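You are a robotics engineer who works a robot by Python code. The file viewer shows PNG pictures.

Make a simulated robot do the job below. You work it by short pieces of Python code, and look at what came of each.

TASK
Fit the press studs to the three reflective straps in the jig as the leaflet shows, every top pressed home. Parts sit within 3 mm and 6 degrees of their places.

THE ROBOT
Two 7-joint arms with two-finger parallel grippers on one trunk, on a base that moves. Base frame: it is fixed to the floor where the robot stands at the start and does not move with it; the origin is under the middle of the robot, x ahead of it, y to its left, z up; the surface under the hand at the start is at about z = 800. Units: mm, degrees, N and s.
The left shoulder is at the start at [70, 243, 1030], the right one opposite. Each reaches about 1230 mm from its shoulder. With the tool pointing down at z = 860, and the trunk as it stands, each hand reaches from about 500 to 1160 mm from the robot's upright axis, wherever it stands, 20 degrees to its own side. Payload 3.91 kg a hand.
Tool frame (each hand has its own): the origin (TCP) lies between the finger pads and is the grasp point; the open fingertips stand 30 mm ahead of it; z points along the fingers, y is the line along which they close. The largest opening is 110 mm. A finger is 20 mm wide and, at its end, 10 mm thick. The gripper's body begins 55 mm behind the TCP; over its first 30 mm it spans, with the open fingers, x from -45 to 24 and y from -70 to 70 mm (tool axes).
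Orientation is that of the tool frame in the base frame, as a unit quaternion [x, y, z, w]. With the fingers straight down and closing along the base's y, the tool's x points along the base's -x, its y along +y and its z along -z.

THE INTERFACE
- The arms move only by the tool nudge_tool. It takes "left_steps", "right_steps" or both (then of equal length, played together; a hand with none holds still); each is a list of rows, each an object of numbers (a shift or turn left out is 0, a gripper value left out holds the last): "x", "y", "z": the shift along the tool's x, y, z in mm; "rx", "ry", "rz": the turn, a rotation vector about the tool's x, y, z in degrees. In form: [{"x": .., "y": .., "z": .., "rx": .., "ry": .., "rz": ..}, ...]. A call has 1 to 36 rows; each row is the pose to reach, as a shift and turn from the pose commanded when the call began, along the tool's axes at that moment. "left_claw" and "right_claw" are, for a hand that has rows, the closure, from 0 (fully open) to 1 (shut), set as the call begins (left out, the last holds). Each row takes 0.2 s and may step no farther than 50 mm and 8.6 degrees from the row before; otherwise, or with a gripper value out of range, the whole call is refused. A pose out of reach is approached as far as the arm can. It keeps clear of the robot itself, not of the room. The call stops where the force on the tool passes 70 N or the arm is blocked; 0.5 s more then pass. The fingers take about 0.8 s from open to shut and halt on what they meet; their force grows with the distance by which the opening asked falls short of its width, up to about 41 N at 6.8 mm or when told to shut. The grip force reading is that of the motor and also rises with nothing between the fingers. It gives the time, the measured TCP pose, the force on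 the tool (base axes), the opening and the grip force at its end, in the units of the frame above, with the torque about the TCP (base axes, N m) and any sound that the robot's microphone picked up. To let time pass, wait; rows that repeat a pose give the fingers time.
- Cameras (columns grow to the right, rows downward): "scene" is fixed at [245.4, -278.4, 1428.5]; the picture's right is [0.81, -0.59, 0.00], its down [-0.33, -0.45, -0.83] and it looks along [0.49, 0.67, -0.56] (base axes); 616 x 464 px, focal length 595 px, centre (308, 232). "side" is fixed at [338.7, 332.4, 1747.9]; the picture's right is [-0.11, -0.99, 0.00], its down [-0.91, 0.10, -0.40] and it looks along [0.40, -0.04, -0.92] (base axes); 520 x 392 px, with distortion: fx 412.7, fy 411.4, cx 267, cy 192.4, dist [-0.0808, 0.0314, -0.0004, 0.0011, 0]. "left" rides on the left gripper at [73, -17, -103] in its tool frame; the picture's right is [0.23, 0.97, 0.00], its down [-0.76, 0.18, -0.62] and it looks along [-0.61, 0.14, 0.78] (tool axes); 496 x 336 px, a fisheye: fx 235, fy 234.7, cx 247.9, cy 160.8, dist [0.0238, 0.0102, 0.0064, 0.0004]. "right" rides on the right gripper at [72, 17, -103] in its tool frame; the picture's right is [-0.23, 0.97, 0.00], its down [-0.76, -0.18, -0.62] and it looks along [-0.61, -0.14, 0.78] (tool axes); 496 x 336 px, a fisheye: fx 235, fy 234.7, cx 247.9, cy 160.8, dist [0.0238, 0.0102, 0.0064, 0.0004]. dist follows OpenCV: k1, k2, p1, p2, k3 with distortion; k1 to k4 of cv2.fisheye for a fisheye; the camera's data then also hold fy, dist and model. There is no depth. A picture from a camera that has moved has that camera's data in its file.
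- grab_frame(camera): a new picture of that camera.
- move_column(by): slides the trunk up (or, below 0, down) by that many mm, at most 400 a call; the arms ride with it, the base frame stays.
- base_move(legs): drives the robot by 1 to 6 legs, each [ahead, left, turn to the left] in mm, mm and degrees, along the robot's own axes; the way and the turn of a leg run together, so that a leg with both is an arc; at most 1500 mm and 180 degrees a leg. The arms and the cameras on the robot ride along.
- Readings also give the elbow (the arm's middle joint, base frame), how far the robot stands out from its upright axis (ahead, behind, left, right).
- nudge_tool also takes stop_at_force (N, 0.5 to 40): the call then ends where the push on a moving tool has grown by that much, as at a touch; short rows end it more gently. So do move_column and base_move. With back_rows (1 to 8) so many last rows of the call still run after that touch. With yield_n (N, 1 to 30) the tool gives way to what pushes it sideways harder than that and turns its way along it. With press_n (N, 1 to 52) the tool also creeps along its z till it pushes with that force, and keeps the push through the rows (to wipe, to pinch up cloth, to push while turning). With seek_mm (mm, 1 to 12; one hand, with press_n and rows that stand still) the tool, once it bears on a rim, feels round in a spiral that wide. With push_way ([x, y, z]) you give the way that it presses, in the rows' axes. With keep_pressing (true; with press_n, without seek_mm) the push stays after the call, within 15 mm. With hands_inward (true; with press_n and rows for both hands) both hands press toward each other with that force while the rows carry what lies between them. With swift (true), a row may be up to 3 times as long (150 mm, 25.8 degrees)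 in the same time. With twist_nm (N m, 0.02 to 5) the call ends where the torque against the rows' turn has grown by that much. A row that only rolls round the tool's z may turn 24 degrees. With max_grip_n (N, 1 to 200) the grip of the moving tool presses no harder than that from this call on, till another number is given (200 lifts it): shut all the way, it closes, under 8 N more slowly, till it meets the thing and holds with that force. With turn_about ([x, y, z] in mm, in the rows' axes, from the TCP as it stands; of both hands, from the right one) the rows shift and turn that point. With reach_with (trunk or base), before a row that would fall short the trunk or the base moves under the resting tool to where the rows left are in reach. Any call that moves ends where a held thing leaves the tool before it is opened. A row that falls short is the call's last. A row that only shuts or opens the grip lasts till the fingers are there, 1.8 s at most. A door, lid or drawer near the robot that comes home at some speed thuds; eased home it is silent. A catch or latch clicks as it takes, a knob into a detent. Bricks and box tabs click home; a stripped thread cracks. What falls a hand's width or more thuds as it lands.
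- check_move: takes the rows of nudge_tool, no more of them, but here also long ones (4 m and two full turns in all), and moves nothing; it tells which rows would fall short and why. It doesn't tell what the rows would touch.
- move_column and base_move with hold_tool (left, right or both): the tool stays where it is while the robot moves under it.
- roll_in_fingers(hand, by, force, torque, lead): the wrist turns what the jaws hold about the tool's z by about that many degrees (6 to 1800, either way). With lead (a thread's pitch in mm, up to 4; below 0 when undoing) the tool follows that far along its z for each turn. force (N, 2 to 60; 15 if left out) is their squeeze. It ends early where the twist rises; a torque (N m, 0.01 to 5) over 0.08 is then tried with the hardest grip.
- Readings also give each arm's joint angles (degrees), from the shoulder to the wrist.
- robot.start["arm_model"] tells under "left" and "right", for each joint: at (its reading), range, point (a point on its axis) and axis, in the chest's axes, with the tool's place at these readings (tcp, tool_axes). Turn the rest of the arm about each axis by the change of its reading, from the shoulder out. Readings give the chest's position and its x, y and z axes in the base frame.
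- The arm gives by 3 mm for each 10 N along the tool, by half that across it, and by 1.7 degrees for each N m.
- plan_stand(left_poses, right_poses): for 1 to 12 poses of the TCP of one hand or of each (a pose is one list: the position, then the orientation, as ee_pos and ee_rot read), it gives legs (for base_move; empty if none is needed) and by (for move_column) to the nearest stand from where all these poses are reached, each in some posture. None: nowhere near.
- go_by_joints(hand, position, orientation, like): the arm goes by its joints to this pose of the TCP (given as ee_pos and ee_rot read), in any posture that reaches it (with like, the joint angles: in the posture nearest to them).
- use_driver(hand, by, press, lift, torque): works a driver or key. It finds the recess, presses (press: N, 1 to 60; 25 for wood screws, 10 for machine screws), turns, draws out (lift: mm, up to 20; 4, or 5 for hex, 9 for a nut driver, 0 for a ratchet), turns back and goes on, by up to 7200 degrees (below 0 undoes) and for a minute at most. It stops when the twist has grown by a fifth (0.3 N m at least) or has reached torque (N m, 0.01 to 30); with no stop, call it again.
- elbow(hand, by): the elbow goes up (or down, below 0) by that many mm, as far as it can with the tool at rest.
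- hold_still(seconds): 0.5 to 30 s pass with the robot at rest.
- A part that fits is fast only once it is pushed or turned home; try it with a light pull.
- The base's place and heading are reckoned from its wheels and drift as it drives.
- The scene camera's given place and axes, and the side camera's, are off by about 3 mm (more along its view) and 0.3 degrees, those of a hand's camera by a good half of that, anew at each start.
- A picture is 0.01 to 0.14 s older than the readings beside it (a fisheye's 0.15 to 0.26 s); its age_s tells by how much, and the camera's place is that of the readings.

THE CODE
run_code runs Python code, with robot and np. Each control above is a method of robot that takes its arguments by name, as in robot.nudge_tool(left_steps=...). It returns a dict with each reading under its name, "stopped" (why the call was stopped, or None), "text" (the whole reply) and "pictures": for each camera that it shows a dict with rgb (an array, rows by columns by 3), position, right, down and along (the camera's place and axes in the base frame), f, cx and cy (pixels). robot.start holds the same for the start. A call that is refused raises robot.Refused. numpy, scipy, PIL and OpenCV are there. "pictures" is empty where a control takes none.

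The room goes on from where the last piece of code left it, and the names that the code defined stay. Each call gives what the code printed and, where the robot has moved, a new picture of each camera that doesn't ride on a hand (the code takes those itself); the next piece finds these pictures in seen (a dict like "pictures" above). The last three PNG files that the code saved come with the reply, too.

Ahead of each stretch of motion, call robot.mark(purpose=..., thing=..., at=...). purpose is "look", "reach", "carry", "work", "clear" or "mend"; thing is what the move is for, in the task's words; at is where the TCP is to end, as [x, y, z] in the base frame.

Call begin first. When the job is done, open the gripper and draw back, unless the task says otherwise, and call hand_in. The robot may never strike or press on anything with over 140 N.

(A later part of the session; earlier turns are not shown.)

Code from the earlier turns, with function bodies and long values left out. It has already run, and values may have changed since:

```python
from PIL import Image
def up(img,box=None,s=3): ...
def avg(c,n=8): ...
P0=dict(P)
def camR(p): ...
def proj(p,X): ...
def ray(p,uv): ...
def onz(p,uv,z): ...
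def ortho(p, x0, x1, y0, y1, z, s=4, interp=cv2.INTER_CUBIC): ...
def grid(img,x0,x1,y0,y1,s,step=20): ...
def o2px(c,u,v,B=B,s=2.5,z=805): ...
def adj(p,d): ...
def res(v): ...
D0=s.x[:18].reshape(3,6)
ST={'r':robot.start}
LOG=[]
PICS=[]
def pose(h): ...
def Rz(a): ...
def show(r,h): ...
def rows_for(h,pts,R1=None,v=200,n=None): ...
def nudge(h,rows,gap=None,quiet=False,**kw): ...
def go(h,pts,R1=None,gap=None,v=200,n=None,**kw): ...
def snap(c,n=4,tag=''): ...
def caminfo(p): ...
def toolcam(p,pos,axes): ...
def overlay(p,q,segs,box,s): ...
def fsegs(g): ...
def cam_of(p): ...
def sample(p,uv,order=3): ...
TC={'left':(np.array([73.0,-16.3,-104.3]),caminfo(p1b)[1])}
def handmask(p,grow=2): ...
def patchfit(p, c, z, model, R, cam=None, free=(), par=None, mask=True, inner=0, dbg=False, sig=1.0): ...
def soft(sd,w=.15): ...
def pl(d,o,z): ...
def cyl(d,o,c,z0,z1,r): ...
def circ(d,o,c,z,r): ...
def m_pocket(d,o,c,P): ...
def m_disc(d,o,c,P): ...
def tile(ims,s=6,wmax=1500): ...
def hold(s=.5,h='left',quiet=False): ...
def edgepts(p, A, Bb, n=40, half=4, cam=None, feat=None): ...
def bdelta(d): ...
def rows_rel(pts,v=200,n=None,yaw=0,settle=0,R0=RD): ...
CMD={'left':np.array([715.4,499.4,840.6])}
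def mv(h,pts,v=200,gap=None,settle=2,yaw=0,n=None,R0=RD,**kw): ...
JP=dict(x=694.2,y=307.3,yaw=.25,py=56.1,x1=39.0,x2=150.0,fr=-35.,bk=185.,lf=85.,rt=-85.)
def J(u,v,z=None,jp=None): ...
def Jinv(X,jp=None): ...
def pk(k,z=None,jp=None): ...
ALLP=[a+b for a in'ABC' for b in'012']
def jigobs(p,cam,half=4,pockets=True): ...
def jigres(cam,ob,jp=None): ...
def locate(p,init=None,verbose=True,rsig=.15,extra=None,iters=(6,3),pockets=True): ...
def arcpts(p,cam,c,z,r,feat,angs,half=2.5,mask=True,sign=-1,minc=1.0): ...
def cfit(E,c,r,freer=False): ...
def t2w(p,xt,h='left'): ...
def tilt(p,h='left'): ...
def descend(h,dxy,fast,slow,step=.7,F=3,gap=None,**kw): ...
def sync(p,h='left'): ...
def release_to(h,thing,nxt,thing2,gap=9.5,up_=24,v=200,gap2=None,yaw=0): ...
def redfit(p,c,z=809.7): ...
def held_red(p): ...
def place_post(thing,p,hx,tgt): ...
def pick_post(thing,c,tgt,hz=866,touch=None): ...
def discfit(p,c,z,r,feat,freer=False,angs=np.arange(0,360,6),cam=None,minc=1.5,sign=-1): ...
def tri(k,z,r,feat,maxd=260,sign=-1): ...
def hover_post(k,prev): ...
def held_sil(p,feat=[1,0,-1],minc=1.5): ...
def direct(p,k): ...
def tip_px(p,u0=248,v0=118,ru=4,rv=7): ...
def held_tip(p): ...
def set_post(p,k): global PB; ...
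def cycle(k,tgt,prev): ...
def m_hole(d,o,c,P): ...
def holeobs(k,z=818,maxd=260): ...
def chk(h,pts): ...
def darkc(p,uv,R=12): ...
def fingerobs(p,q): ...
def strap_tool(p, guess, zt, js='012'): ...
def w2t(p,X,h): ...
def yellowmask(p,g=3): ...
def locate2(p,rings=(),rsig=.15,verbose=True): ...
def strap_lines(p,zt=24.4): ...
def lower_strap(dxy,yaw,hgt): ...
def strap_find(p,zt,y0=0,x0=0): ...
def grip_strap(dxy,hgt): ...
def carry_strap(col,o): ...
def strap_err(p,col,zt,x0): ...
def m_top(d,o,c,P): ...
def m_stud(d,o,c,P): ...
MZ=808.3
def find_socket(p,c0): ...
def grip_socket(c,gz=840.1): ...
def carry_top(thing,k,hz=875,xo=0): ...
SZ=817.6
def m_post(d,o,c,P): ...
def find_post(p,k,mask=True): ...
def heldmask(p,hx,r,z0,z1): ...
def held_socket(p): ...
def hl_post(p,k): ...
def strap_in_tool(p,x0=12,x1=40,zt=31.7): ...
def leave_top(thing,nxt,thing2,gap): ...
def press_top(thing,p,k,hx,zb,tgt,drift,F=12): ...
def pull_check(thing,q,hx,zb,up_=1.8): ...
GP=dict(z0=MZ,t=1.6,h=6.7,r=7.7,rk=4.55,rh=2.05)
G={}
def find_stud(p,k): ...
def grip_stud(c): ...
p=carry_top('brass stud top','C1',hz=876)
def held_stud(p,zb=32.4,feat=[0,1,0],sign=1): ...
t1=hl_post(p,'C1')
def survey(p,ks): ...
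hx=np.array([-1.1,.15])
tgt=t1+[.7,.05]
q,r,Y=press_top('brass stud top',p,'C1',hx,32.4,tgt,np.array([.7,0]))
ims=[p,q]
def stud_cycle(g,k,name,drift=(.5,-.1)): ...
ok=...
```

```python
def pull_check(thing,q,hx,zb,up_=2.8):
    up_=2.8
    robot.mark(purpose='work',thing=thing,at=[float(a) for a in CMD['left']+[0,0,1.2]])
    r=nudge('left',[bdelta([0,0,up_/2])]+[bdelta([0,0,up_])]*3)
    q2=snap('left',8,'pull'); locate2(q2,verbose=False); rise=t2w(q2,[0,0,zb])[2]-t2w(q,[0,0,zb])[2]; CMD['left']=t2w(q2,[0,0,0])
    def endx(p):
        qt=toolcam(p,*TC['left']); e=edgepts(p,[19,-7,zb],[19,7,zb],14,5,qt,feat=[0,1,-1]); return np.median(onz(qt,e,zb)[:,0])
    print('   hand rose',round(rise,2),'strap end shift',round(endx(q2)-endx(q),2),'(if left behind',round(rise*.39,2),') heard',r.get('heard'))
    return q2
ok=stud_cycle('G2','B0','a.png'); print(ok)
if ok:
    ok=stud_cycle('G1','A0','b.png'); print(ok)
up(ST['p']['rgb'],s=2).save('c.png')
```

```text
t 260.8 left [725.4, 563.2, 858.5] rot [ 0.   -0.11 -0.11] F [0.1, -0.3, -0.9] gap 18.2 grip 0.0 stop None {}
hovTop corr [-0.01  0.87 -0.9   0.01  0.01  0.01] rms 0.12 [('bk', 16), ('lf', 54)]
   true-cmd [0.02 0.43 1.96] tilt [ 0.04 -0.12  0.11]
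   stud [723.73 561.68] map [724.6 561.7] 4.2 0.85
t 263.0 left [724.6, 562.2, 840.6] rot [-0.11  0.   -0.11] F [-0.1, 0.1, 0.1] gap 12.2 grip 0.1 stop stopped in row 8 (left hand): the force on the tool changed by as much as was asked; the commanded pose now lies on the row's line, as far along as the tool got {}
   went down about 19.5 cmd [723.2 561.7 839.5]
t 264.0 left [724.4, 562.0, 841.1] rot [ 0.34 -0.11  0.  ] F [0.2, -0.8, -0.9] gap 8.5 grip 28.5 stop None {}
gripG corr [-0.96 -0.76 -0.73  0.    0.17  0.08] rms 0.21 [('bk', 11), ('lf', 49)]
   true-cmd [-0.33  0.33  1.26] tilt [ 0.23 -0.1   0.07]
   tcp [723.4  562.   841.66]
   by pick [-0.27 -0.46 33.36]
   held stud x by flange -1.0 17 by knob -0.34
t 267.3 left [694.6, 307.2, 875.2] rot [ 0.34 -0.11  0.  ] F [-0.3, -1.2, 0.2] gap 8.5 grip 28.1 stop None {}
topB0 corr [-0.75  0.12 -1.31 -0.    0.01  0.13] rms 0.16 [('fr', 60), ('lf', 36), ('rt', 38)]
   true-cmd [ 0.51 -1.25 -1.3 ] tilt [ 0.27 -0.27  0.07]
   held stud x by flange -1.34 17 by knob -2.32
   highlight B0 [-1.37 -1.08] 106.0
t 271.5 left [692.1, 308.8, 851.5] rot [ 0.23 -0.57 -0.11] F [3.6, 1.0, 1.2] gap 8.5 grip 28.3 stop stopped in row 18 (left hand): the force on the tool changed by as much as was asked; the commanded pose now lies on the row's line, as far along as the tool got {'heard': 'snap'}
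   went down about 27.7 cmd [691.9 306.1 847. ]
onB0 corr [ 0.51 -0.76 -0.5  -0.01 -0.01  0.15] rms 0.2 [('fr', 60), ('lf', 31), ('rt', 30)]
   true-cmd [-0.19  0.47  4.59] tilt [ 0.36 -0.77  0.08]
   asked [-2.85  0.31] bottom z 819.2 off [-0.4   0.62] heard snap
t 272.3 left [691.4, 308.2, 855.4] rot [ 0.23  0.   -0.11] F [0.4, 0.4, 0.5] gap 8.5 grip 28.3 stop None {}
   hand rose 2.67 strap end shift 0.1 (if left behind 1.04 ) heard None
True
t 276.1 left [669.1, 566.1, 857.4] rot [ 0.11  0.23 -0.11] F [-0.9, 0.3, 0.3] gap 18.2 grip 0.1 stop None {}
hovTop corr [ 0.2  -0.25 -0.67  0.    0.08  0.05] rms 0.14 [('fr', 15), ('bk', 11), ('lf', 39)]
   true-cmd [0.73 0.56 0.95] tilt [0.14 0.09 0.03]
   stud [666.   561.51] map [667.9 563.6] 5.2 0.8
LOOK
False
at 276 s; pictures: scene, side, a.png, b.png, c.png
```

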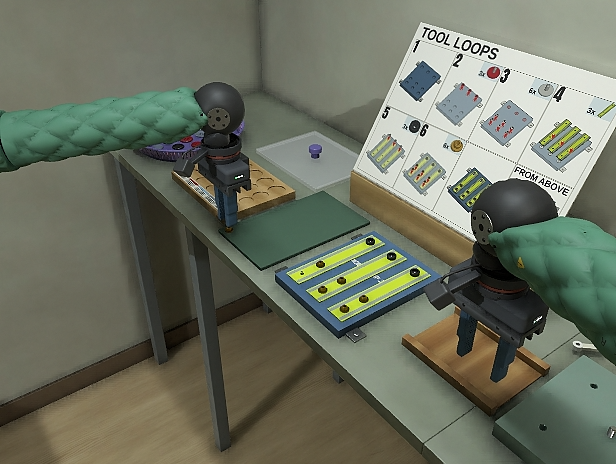

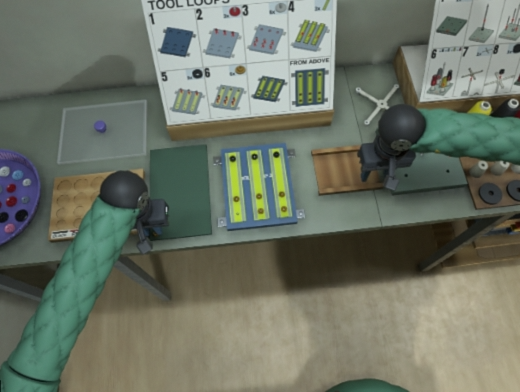

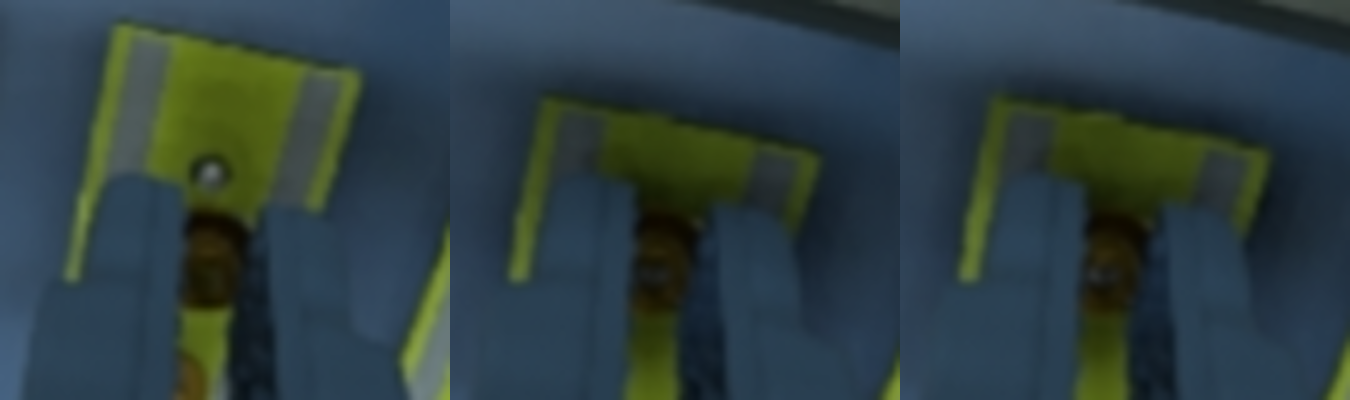

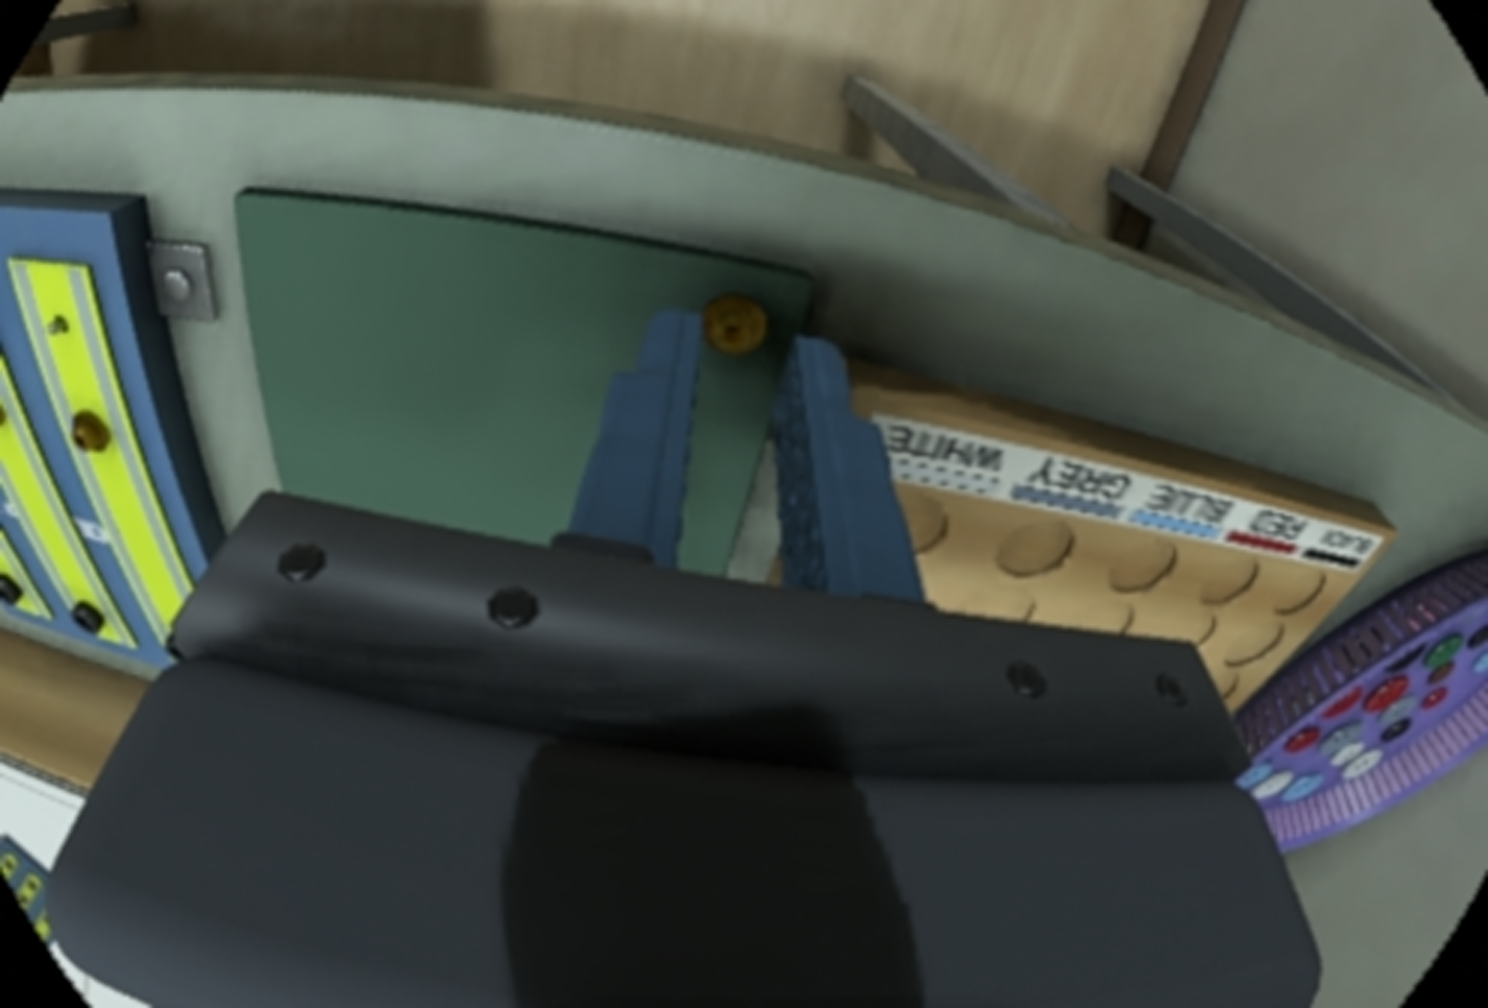

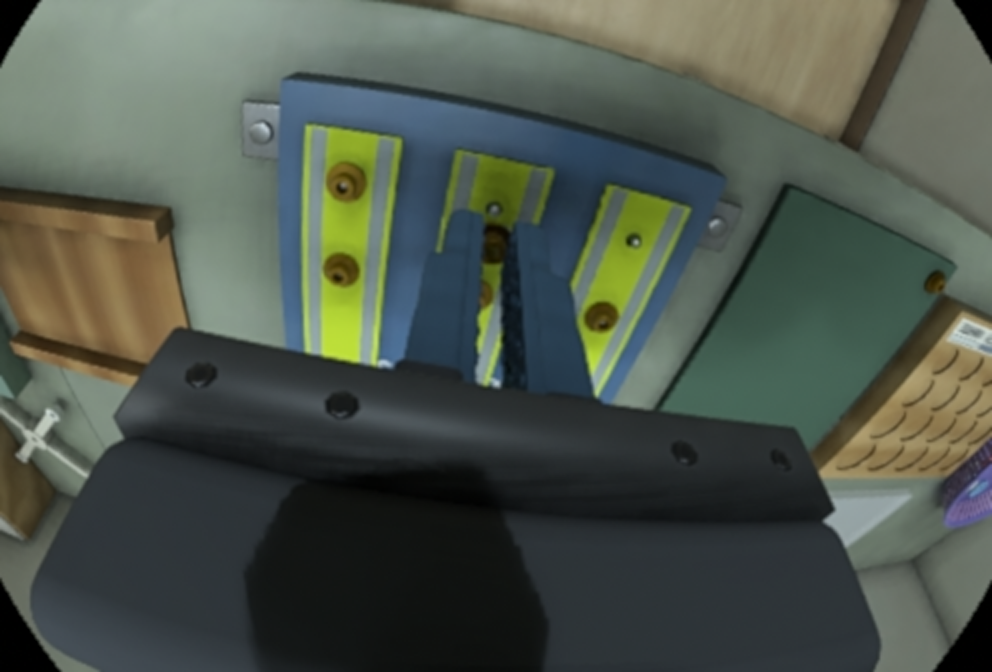

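```python
p=[q for q in PICS if q['tag']=='hovTop'][-1]
GOLD=[1,-.3,-.7]
print(discfit(p,G['G1'],809.3,7.8,GOLD),discfit(p,G['G1'],809.3,7.8,GOLD,True))
B9=(645,690,540,585)
a=grid(ortho(dict(p['fit'],rgb=p['rgb']),*B9,809.3,14),*B9,14,5)
Image.fromarray(np.clip((a/255.)**.7*255,0,255).astype(np.uint8)).save('a.png')
sc=avg('scene',12)
# scene camera: heights of the strap ends from their stripes and end edges
scc=dict(sc,tag='scene',cam='scene'); scc['_m']=np.zeros(sc['rgb'].shape[:2],bool)
locate(scc,iters=(4,2,2),pockets=False,rsig=.3)
for col in'ABC':
    y=JP['py']*{'A':1,'B':0,'C':-1}[col]-.3; out=[]
    for u0,u1 in[(-17,-10),(12,28),(55,85),(100,135),(161,168)]:
        v=[]
        for s_ in(-9.4,9.4):
            e=edgepts(scc,J(u0,y+s_,SZ),J(u1,y+s_,SZ),14,1.6,feat=[0,1,-1]); v.append(np.median(Jinv(onz(scc['fit'],e,SZ))[:,1]) if len(e) else np.nan)
        out.append(round(float(np.mean(v)-y),2))
    e=edgepts(scc,J(-20,y-8,SZ),J(-20,y+8,SZ),14,2.5,feat=[0,1,-1]); print(col,'apparent side shift along the strap',out,'front end',round(float(np.median(Jinv(onz(scc['fit'],e,SZ))[:,0])),2))
up(sc['rgb'],(270,225,445,340),8).save('b.png')
```

```text
(array([667.94590374, 562.92064931]), 0.13316892610535735, 43) (array([667.94408661, 562.92455679,   7.79592888]), 0.13267367296940347, 43)
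scene corr [ -2.93 -10.66   0.26   0.81   0.39   0.06] rms 0.37 [('fr', 60), ('bk', 45), ('lf', 62), ('rt', 70)]
A apparent side shift along the strap [nan, nan, nan, nan, -1.54] front end -20.22
B apparent side shift along the strap [nan, nan, nan, nan, -0.62] front end -20.12
C apparent side shift along the strap [nan, 2.33, 2.19, 1.97, 2.0] front end -20.96
at 276 s; pictures: a.png, b.png
```

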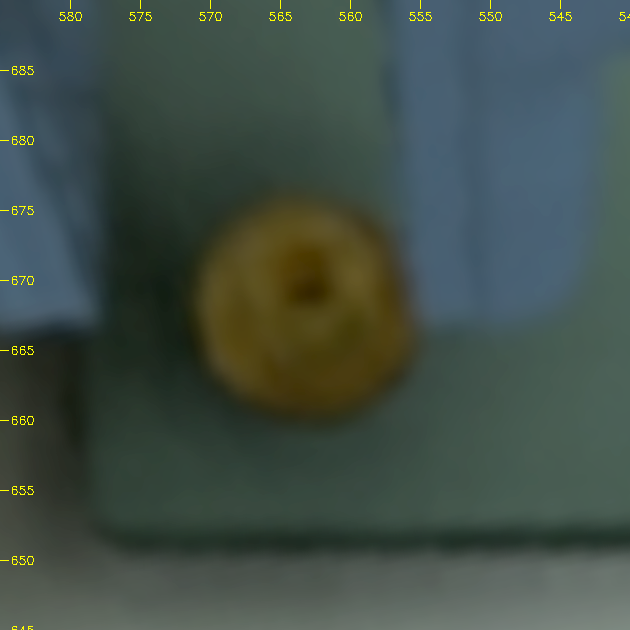

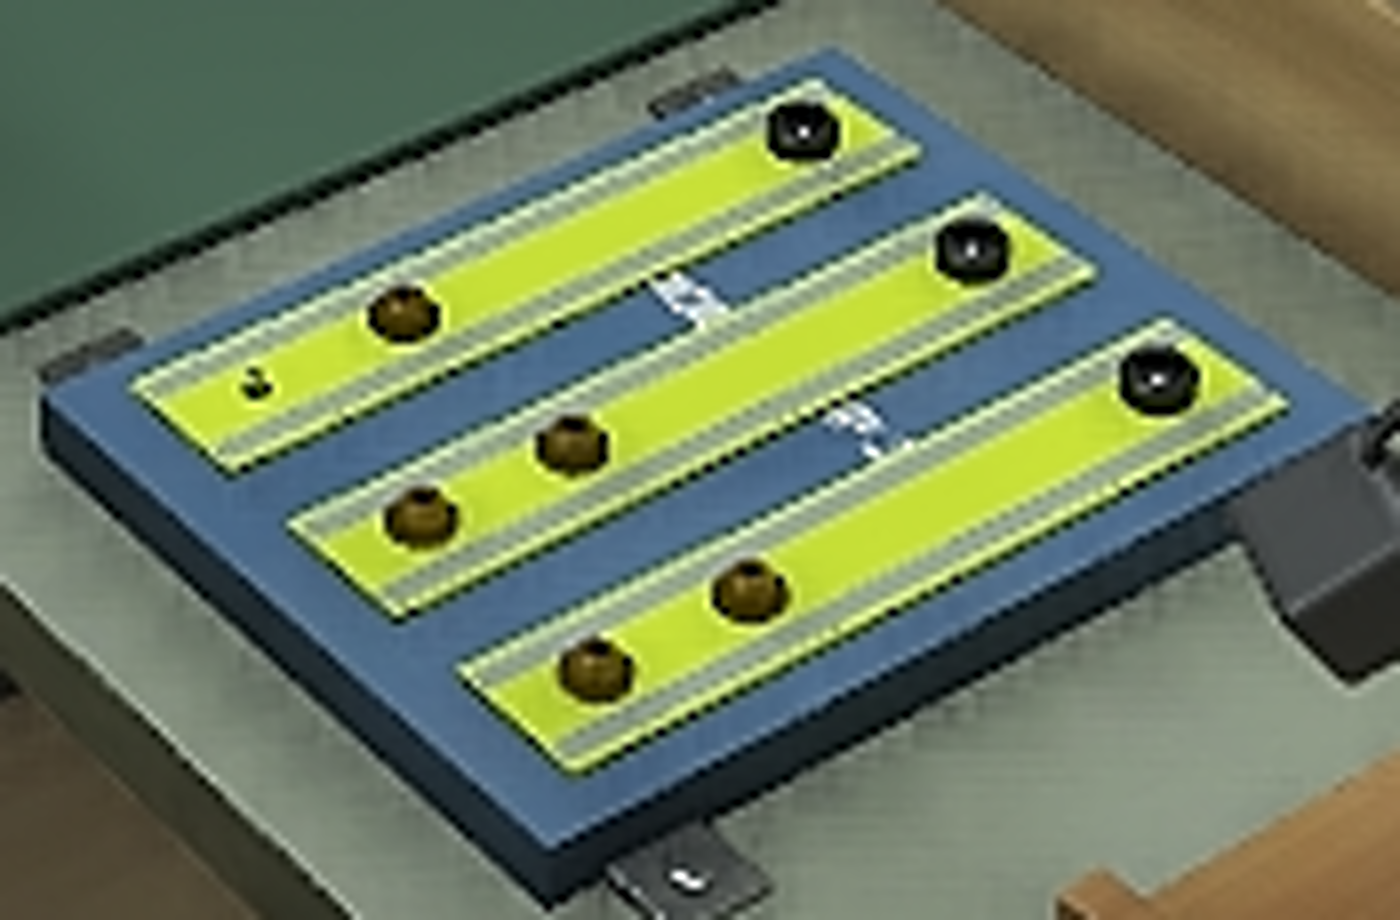

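```python
c=np.array([667.9,563.0])
qg=grip_stud(c)
assert qg is not None and 7.3<ST['r']['left_finger_gap']<10
print('   by pick',np.round(w2t(qg,np.r_[c,MZ],'left'),2)); hg=held_stud(qg,feat=[1,-1,0],sign=-1)
p=carry_top('brass stud top','A0',hz=876); h=held_stud(p); t1=hl_post(p,'A0')+[.85,.05]; pA0=p
up(p['rgb'],s=3).save('a.png'); up(p['rgb'],(60,50,300,180),6).save('b.png')
```

```text
t 278.3 left [668.1, 565.3, 841.3] rot [ 0.    0.34 -0.11] F [-0.7, -0.2, 0.3] gap 12.5 grip 0.0 stop stopped in row 8 (left hand): the force on the tool changed by as much as was asked; the commanded pose now lies on the row's line, as far along as the tool got {}
   went down about 18.5 cmd [667.4 563.  839.5]
t 279.2 left [668.3, 565.4, 841.8] rot [0.34 0.11 0.  ] F [-0.1, -0.4, 2.7] gap 8.8 grip 28.7 stop None {}
gripG corr [ 0.19 -0.15 -0.33  0.01  0.09  0.06] rms 0.18 [('fr', 8), ('bk', 10), ('lf', 38)]
   true-cmd [ 0.19 -0.17  0.92] tilt [ 0.42  0.06 -0.02]
   tcp [668.09 562.83 841.32]
   by pick [ 0.16 -0.07 33.02]
   held stud x by flange -0.01 17 by knob 0.04
t 282.1 left [694.1, 363.5, 874.6] rot [0.34 0.   0.  ] F [0.1, 0.1, 0.3] gap 8.8 grip 27.6 stop None {}
topA0 corr [-0.31 -1.16  0.25 -0.03  0.01  0.17] rms 0.18 [('fr', 60), ('lf', 13), ('rt', 38)]
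   true-cmd [-0.94 -1.   -1.05] tilt [ 0.37 -0.08  0.03]
   held stud x by flange -0.09 17 by knob -1.56
   highlight A0 [-1.09 -0.41] 124.0
at 282 s; pictures: scene, side, a.png, b.png
```

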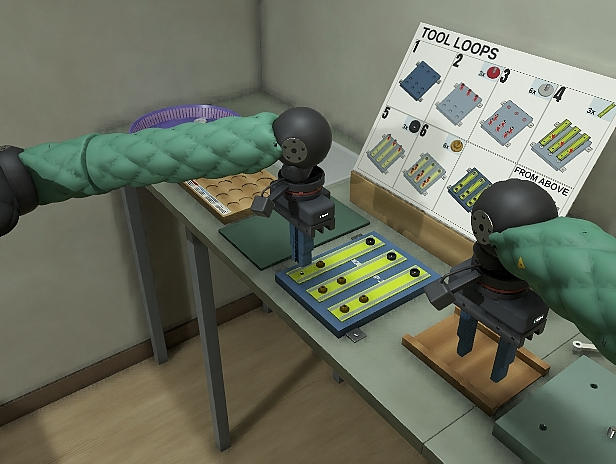

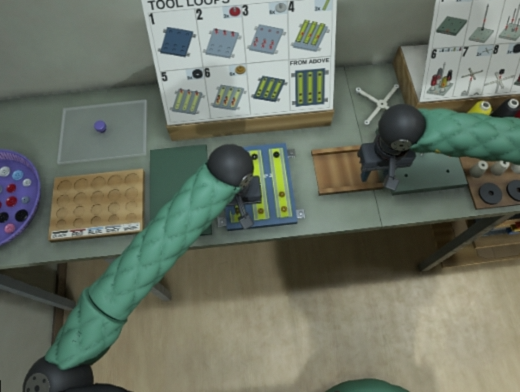

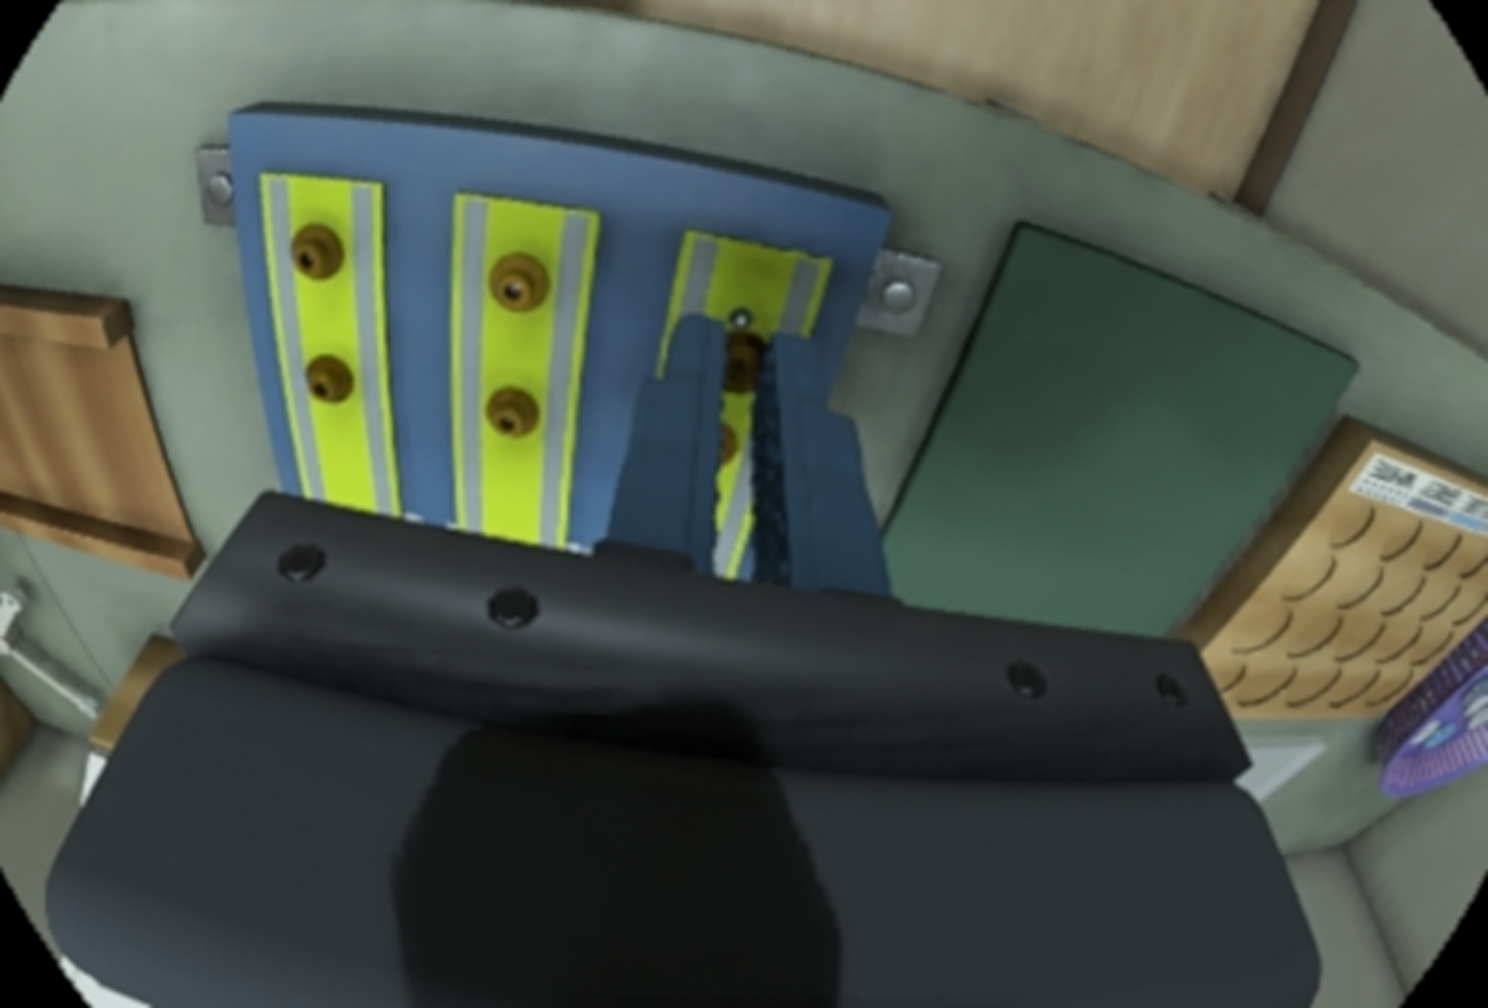

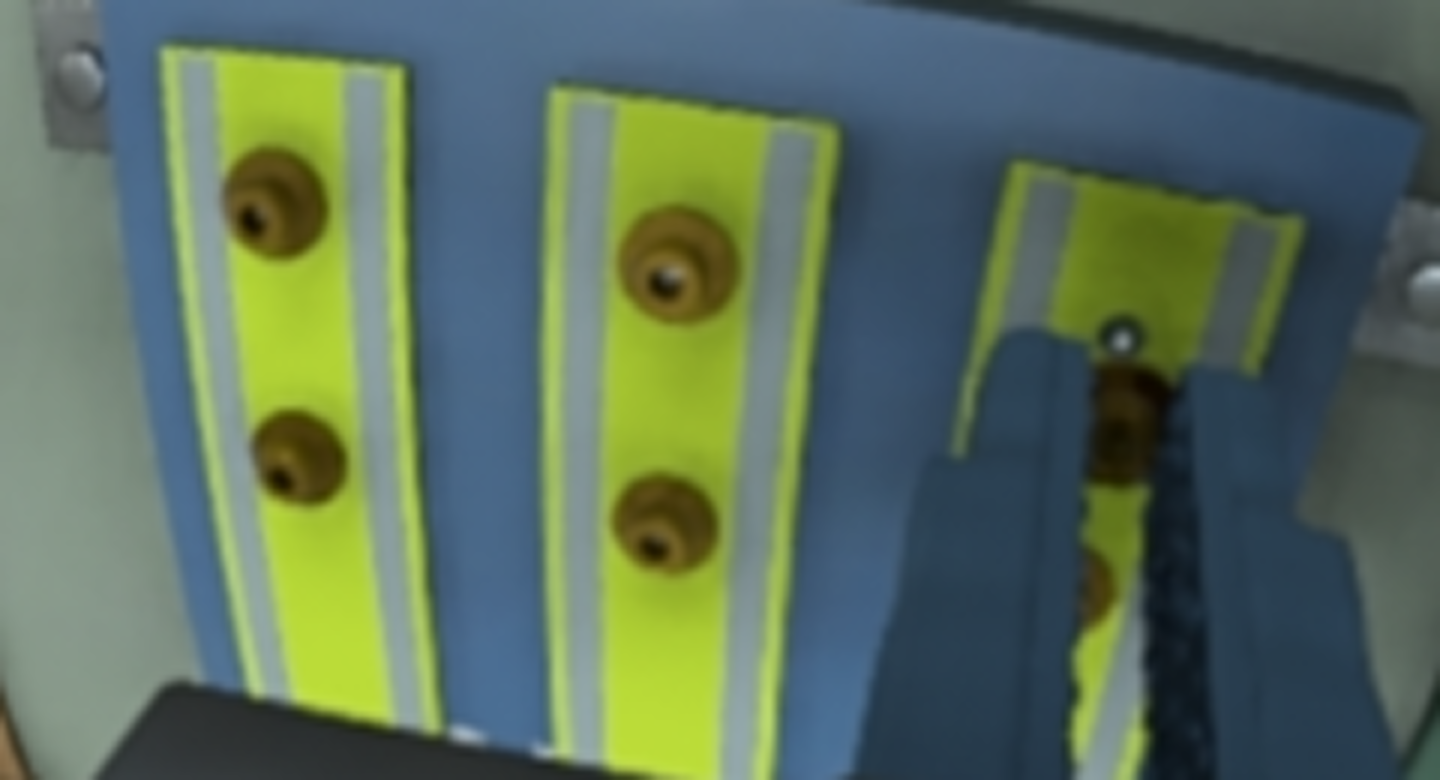

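```python
hx=np.array([0.0,.15])
q,r,Y=press_top('brass stud top',p,'A0',hx,32.7,t1,np.array([.45,-.1])); ims=[p,q]
if r.get('heard'):
    robot.mark(purpose='work',thing='brass stud top',at=[float(a) for a in CMD['left']+[0,0,1]])
    r=nudge('left',[bdelta([0,0,1])]+[bdelta([0,0,2.0])]*3)
    q2=snap('left',8,'pull'); locate2(q2,verbose=False); ims.append(q2); CMD['left']=t2w(q2,[0,0,0])
    def endx(p,zb=32.7):
        qt=toolcam(p,*TC['left']); e=edgepts(p,[19,-7,zb],[19,7,zb],14,5,qt,feat=[0,1,-1]); return np.median(onz(qt,e,zb)[:,0])
    print('rose',t2w(q2,[0,0,32])[2]-t2w(q,[0,0,32])[2],'end shift',endx(q2)-endx(q))
Image.fromarray(np.hstack([np.array(up(a['rgb'],(205,70,295,150),5)) for a in ims])).save('a.png')
def strap_off(p,col,u0,u1,half=2.5):
    y=JP['py']*{'A':1,'B':0,'C':-1}[col]; v=[]; cam=p['fit']
    for s_ in(-9.4,9.4):
        e=edgepts(p,J(u0,y+s_-.5,SZ),J(u1,y+s_-.5,SZ),16,half,feat=[0,1,-1])
        if len(e)<6: return None
        v.append(np.median(Jinv(onz(cam,e,SZ))[:,1]))
    c=Jinv(cam['position'])[0]; return float(np.mean(v)-y),float((y-c[1])/(cam['position'][2]-SZ))
def heights(ps):
    for col in'ABC':
        for u0,u1 in[(11,28),(52,80),(100,135)]:
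            ob=[o for o in(strap_off(a,col,u0,u1) for a in ps) if o]
            if len(ob)>1:
                A=np.array([[1,o[1]] for o in ob]); co=np.linalg.lstsq(A,[o[0] for o in ob],rcond=None)[0]
                print(col,(u0,u1),'side',round(co[0],2),'height above flat',round(co[1],2),np.round(ob,2).tolist())
scf=adj(sc,D0[0]); scc=dict(scf,tag='scene',cam='scene'); scc['_m']=np.zeros(sc['rgb'].shape[:2],bool); scc.pop('_f',None)
scc['position']=scc['position']+[-.8,.8,-1]
locate(scc,iters=(3,2),pockets=False,rsig=.1)
heights([[a for a in PICS if a['tag']=='hovTop'][-1],pA0,scc])
```

```text
t 286.7 left [694.2, 364.3, 851.8] rot [ 0.23 -0.11 -0.23] F [0.8, 0.3, 2.2] gap 8.8 grip 28.6 stop stopped in row 20 (left hand): the force on the tool changed by as much as was asked; the commanded pose now lies on the row's line, as far along as the tool got {'heard': 'snap'}
   went down about 29.3 cmd [693.2 362.7 845.7]
onA0 corr [ 0.86  0.12 -0.19 -0.01  0.04  0.11] rms 0.15 [('fr', 60), ('lf', 12), ('rt', 36)]
   true-cmd [0.82 0.72 5.66] tilt [ 0.23 -0.22  0.08]
   asked [0.2  0.67] bottom z 818.66 off [0.45 0.74] heard snap
t 287.6 left [693.7, 365.6, 853.9] rot [ 0.23 -0.11 -0.23] F [-0.2, 0.7, -0.8] gap 8.8 grip 28.4 stop None {}
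rose 0.8901102794834514 end shift -0.29016771158526566
scene corr [-3.05 -3.89  2.93  0.15  0.02  0.01] rms 0.35 [('fr', 60), ('bk', 60), ('lf', 68), ('rt', 70)]
A (11, 28) side 1.61 height above flat 1.47 [[-0.28, -1.29], [3.15, 1.05]]
A (52, 80) side 1.63 height above flat 1.54 [[-0.35, -1.29], [3.24, 1.05]]
A (100, 135) side 1.63 height above flat 1.55 [[-0.36, -1.29], [3.26, 1.05]]
B (11, 28) side 0.16 height above flat 2.34 [[-0.41, -0.24], [2.4, 0.96]]
B (52, 80) side 0.26 height above flat 2.43 [[-0.32, -0.24], [2.59, 0.96]]
B (100, 135) side 1.62 height above flat 1.2 [[-0.38, -1.67], [2.76, 0.96]]
C (11, 28) side 0.77 height above flat 1.78 [[-0.27, -0.59], [2.31, 0.86]]
C (52, 80) side 0.6 height above flat 1.88 [[-0.51, -0.59], [2.22, 0.86]]
at 288 s; pictures: scene, side, a.png
```

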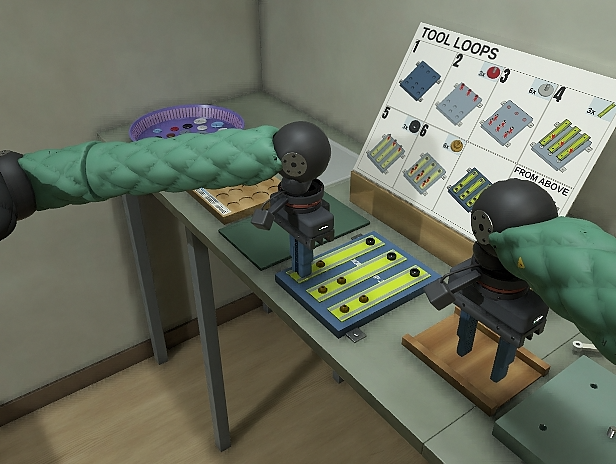

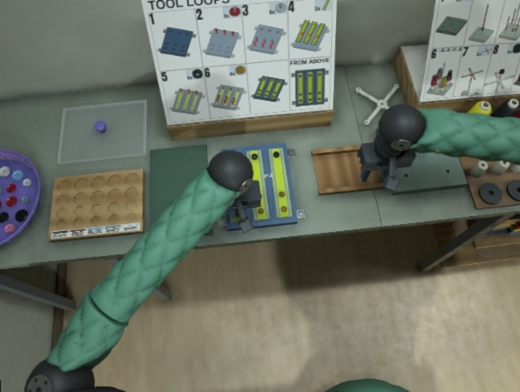

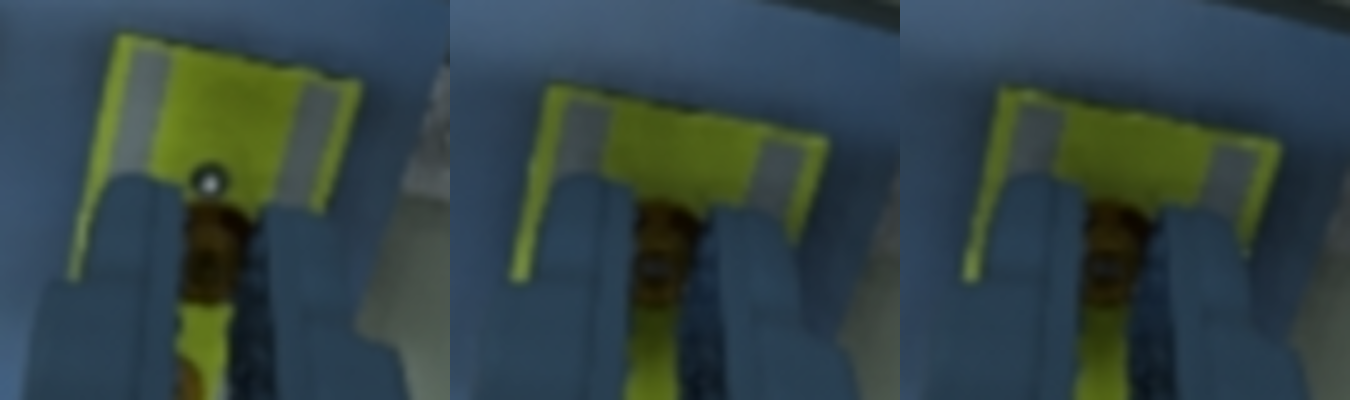

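```python
robot.mark(purpose='clear',thing='brass stud top',at=[740,400,960])
nudge('left',[bdelta([0,0,-1.0])]*2,gap=18,quiet=True); CMD['left'][2]-=1
c=CMD['left'].copy()
L=rows_rel([[0,0,55],np.array([740,400,960])-c],n=8,settle=2)
Rr=rows_rel([[-20,-20,80]],n=8,settle=2)
r=robot.nudge_tool(left_steps=L,right_steps=Rr,left_claw=1-70/110,right_claw=0); ST['r']=r; show(r,'left'); show(r,'right')
CMD['left']=np.array([740,400,960.])
pf=snap('left',12,'final'); locate2(pf)
BF=(650,890,205,410)
Image.fromarray(grid(ortho(dict(pf['fit'],rgb=pf['rgb']),*BF,SZ,5),*BF,5,20)).save('a.png')
sc=avg('scene',12); up(sc['rgb'],(270,225,450,340),8).save('b.png')
heights([pf,pA0,q2,[a for a in PICS if a['tag']=='hovTop'][-1]])
for k in ALLP:
    if k[1]=='2': o=patchfit(pf,pk(k),SZ+3,m_top,9.3+3,par=dict(z0=SZ,h=5.6,r=8.1,ri=5.2),sig=.85)
    else: o=patchfit(pf,pk(k),SZ+2,m_stud,9.3,par=dict(GP,z0=SZ),sig=.85)
    print(k,None if o is None else (np.round(o['c']-pk(k)[:2],1),round(o['vis'],2)))
print([ (a['time_s'],a['heard']) for a in LOG if a.get('heard')])
d=np.abs(sc['rgb'].astype(int)-P0['scene']['rgb'].astype(int)).max(2)
up(np.clip(d*3,0,255).astype(np.uint8),s=2).save('c.png')
```

```text
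t 290.6 left [741.1, 400.7, 960.6] rot [ 0.    0.11 -0.11] F [-0.9, 0.1, 1.2] gap 69.4 grip 0.1 stop None {}
t 290.6 right [718.3, 10.5, 971.6] rot [0.23 0.   0.57] F [-0.9, -0.1, 1.2] gap 110.0 grip 0.0 stop None {}
final corr [ 0.28  0.47 -0.14  0.01  0.    0.14] rms 0.19 [('bk', 25), ('lf', 68), ('rt', 38)]
A (11, 28) side 0.61 height above flat 0.69 [[0.55, -0.08], [-0.28, -1.29]]
A (52, 80) side 0.43 height above flat 0.6 [[0.38, -0.08], [-0.35, -1.29]]
B (11, 28) side -0.17 height above flat 0.97 [[-0.47, -0.31], [-0.41, -0.24], [-0.46, -0.29]]
B (52, 80) side -0.01 height above flat 1.31 [[-0.42, -0.31], [-0.32, -0.24]]
C (11, 28) side -0.22 height above flat 0.12 [[-0.29, -0.54], [-0.27, -0.59], [-0.3, -0.7]]
C (52, 80) side -0.7 height above flat -0.39 [[-0.46, -0.54], [-0.51, -0.59], [-0.41, -0.7]]
A0 (array([-0.8, -0.2]), np.float64(1.0))
A1 (array([-0.3,  0. ]), np.float64(1.0))
A2 (array([-0.1, -0.2]), np.float64(1.0))
B0 (array([ 0.4, -0.8]), np.float64(1.0))
B1 (array([ 0.2, -0.2]), np.float64(1.0))
B2 None
C0 (array([-0.8, -1.1]), np.float64(1.0))
C1 (array([-0.4, -1. ]), np.float64(1.0))
C2 (array([ 0.1, -0.9]), np.float64(1.0))
[(162.9, 'snap'), (179.1, 'snap'), (193.6, 'snap'), (208.4, 'snap'), (224.4, 'snap'), (241.2, 'snap'), (255.4, 'snap'), (271.5, 'snap'), (286.7, 'snap')]
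at 291 s; pictures: scene, side, a.png, b.png, c.png
```

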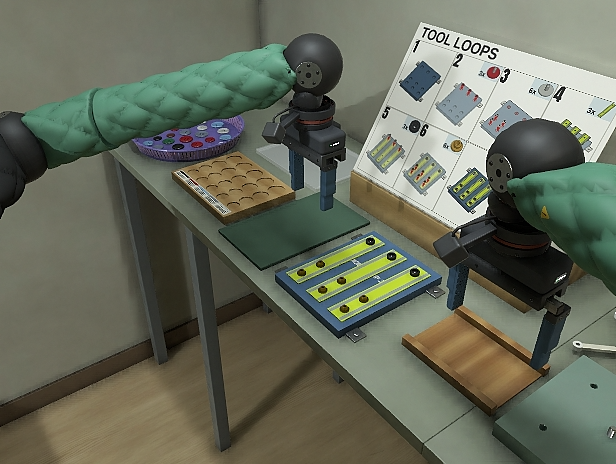

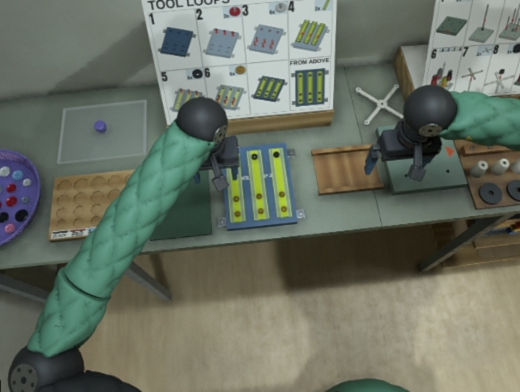

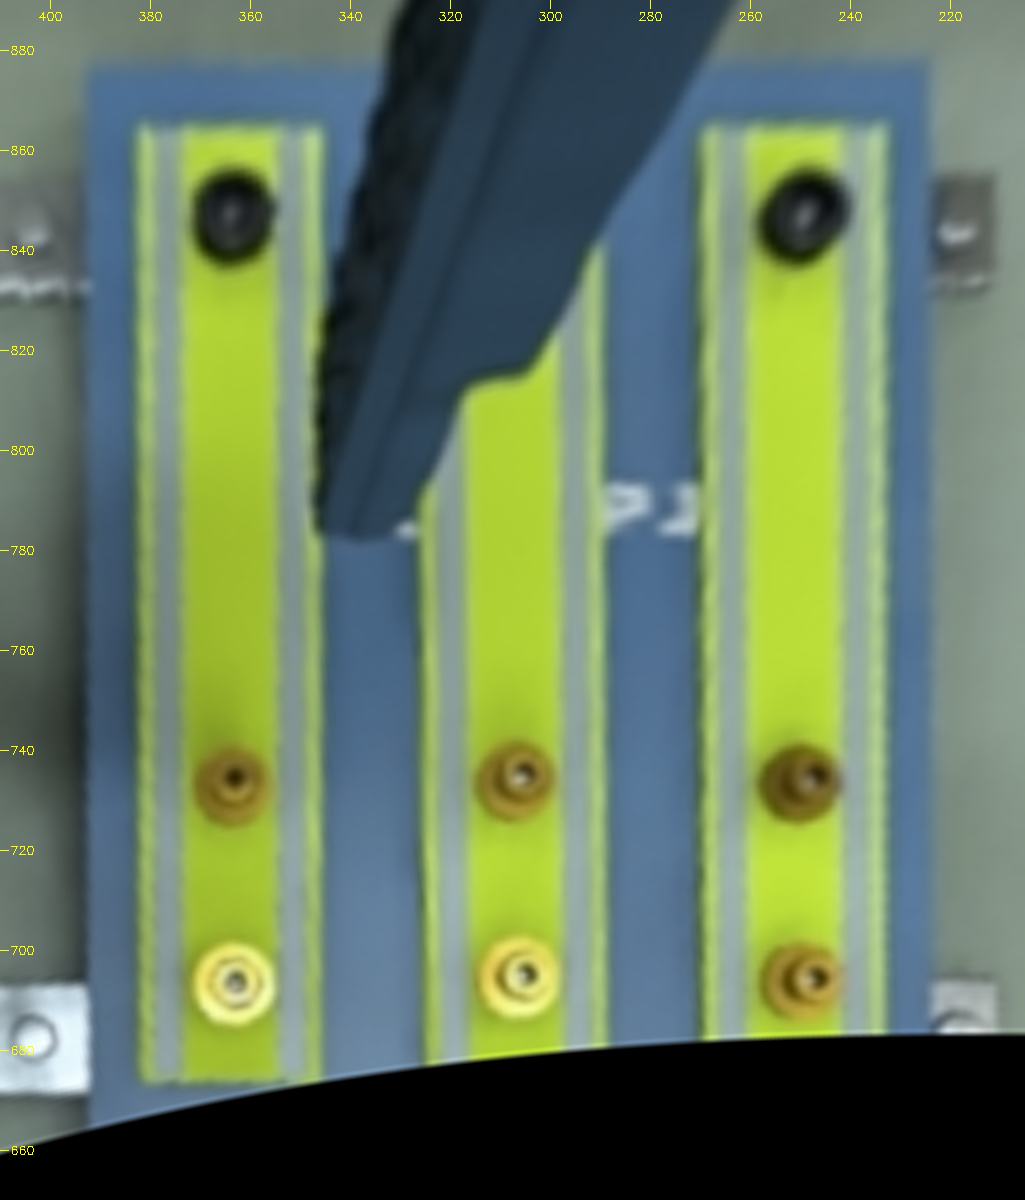

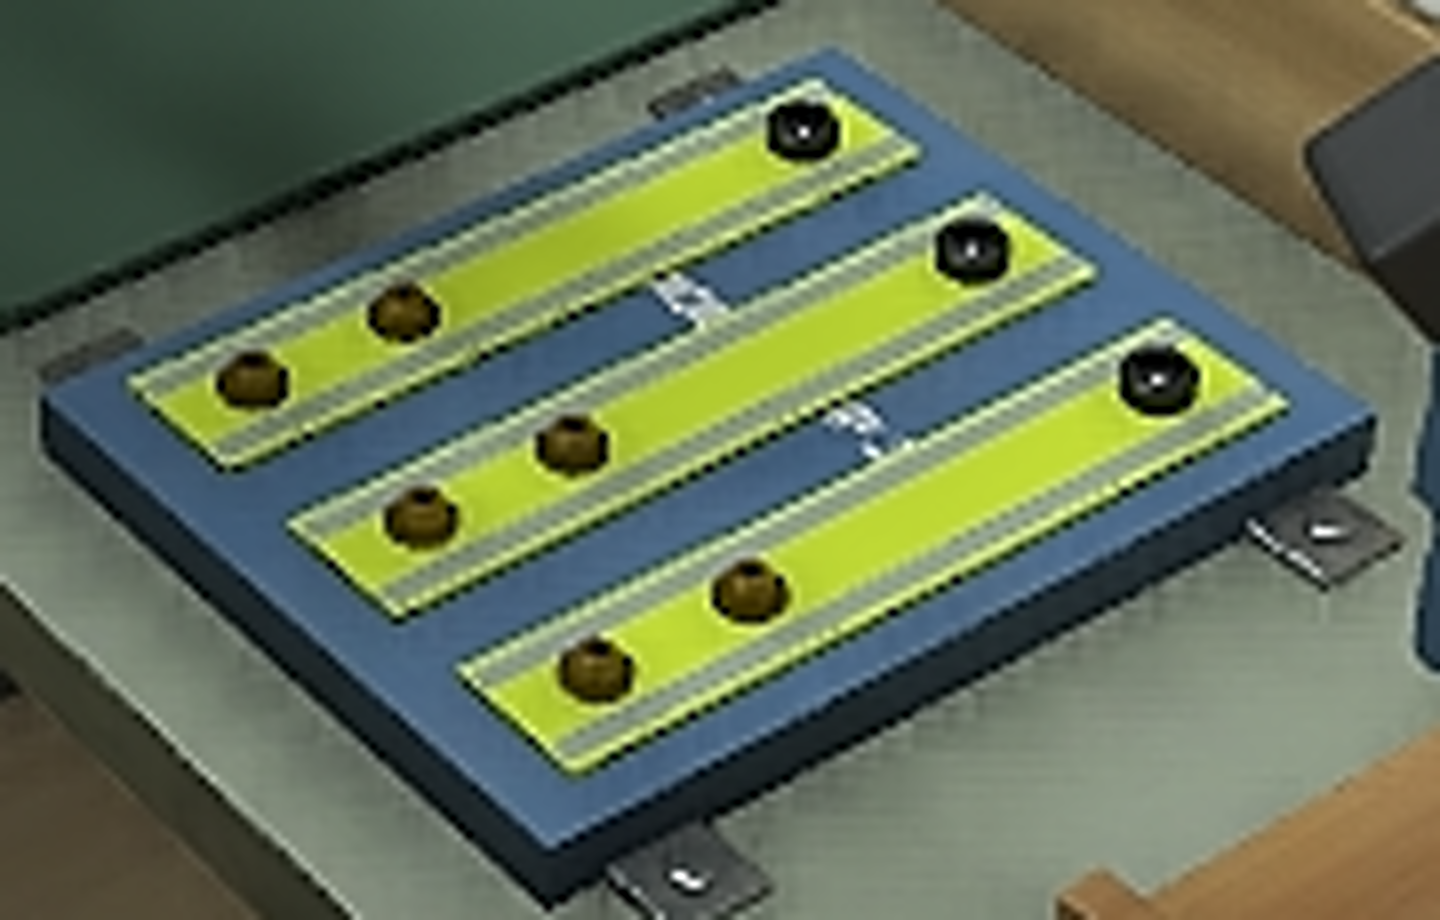

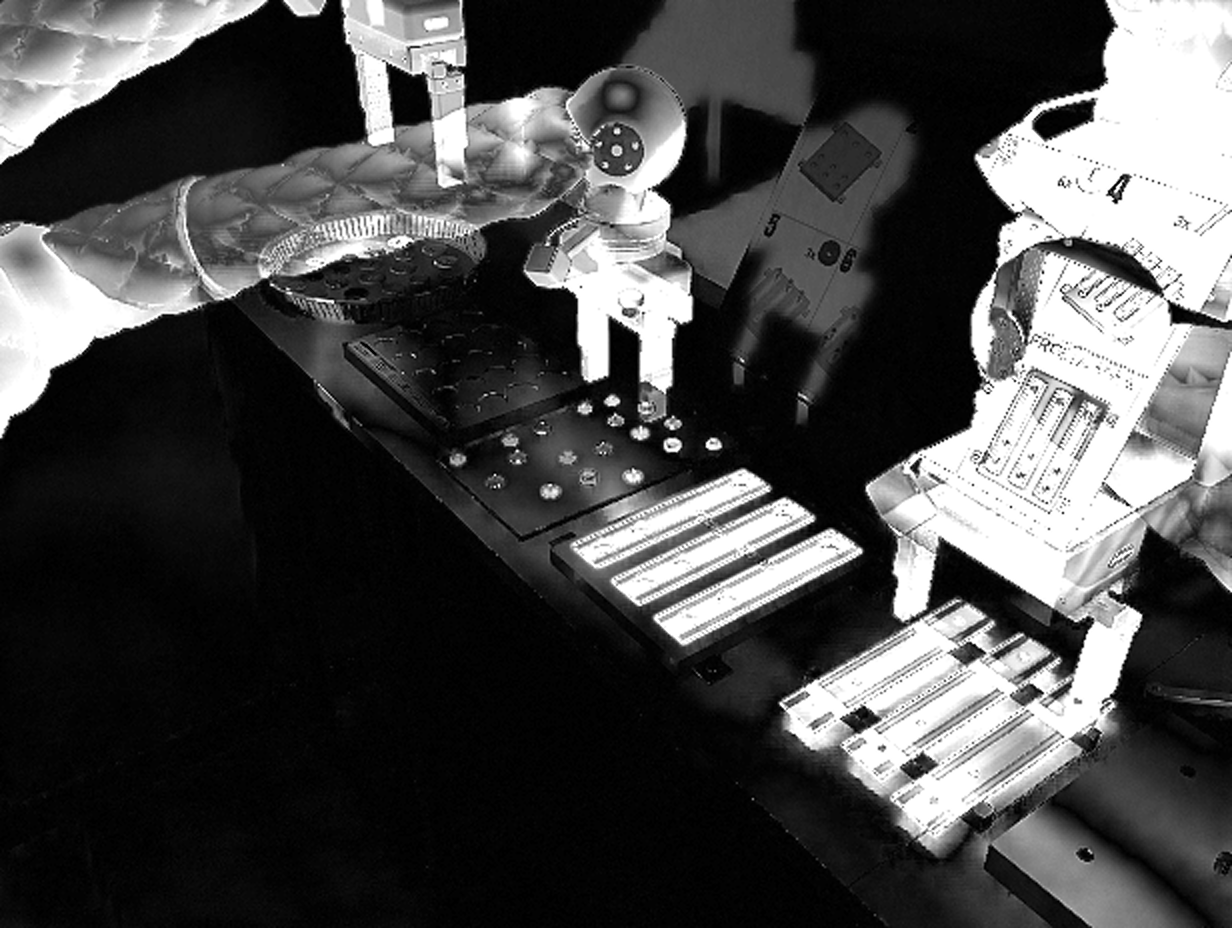

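```python
scn=dict(sc,tag='scene',cam='scene'); scn.pop('_f',None); scn['_m']=np.zeros(sc['rgb'].shape[:2],bool); scn['fit']=scc['fit']
for k in ALLP:
    c0=pk(k)[:2]+[1.5,2.5]
    if k[1]=='2': o=patchfit(scn,c0,SZ+3,m_top,15,par=dict(z0=SZ,h=5.6,r=8.1,ri=5.2),sig=.6)
    else: o=patchfit(scn,c0,SZ+2,m_stud,13,par=dict(GP,z0=SZ),sig=.6)
    print(k,np.round(o['c']-pk(k)[:2],1))
```

```text
A0 [-0.   4.6]
A1 [0.6 4.5]
A2 [1.9 3.8]
B0 [1.  3.6]
B1 [1.2 4. ]
B2 [1.3 3.5]
C0 [0.1 2.8]
C1 [0.3 2.9]
C2 [1.1 2.6]
at 291 s; pictures: none, as the robot has not moved
```

Request:
hand_in()

```text
Handed in.
```

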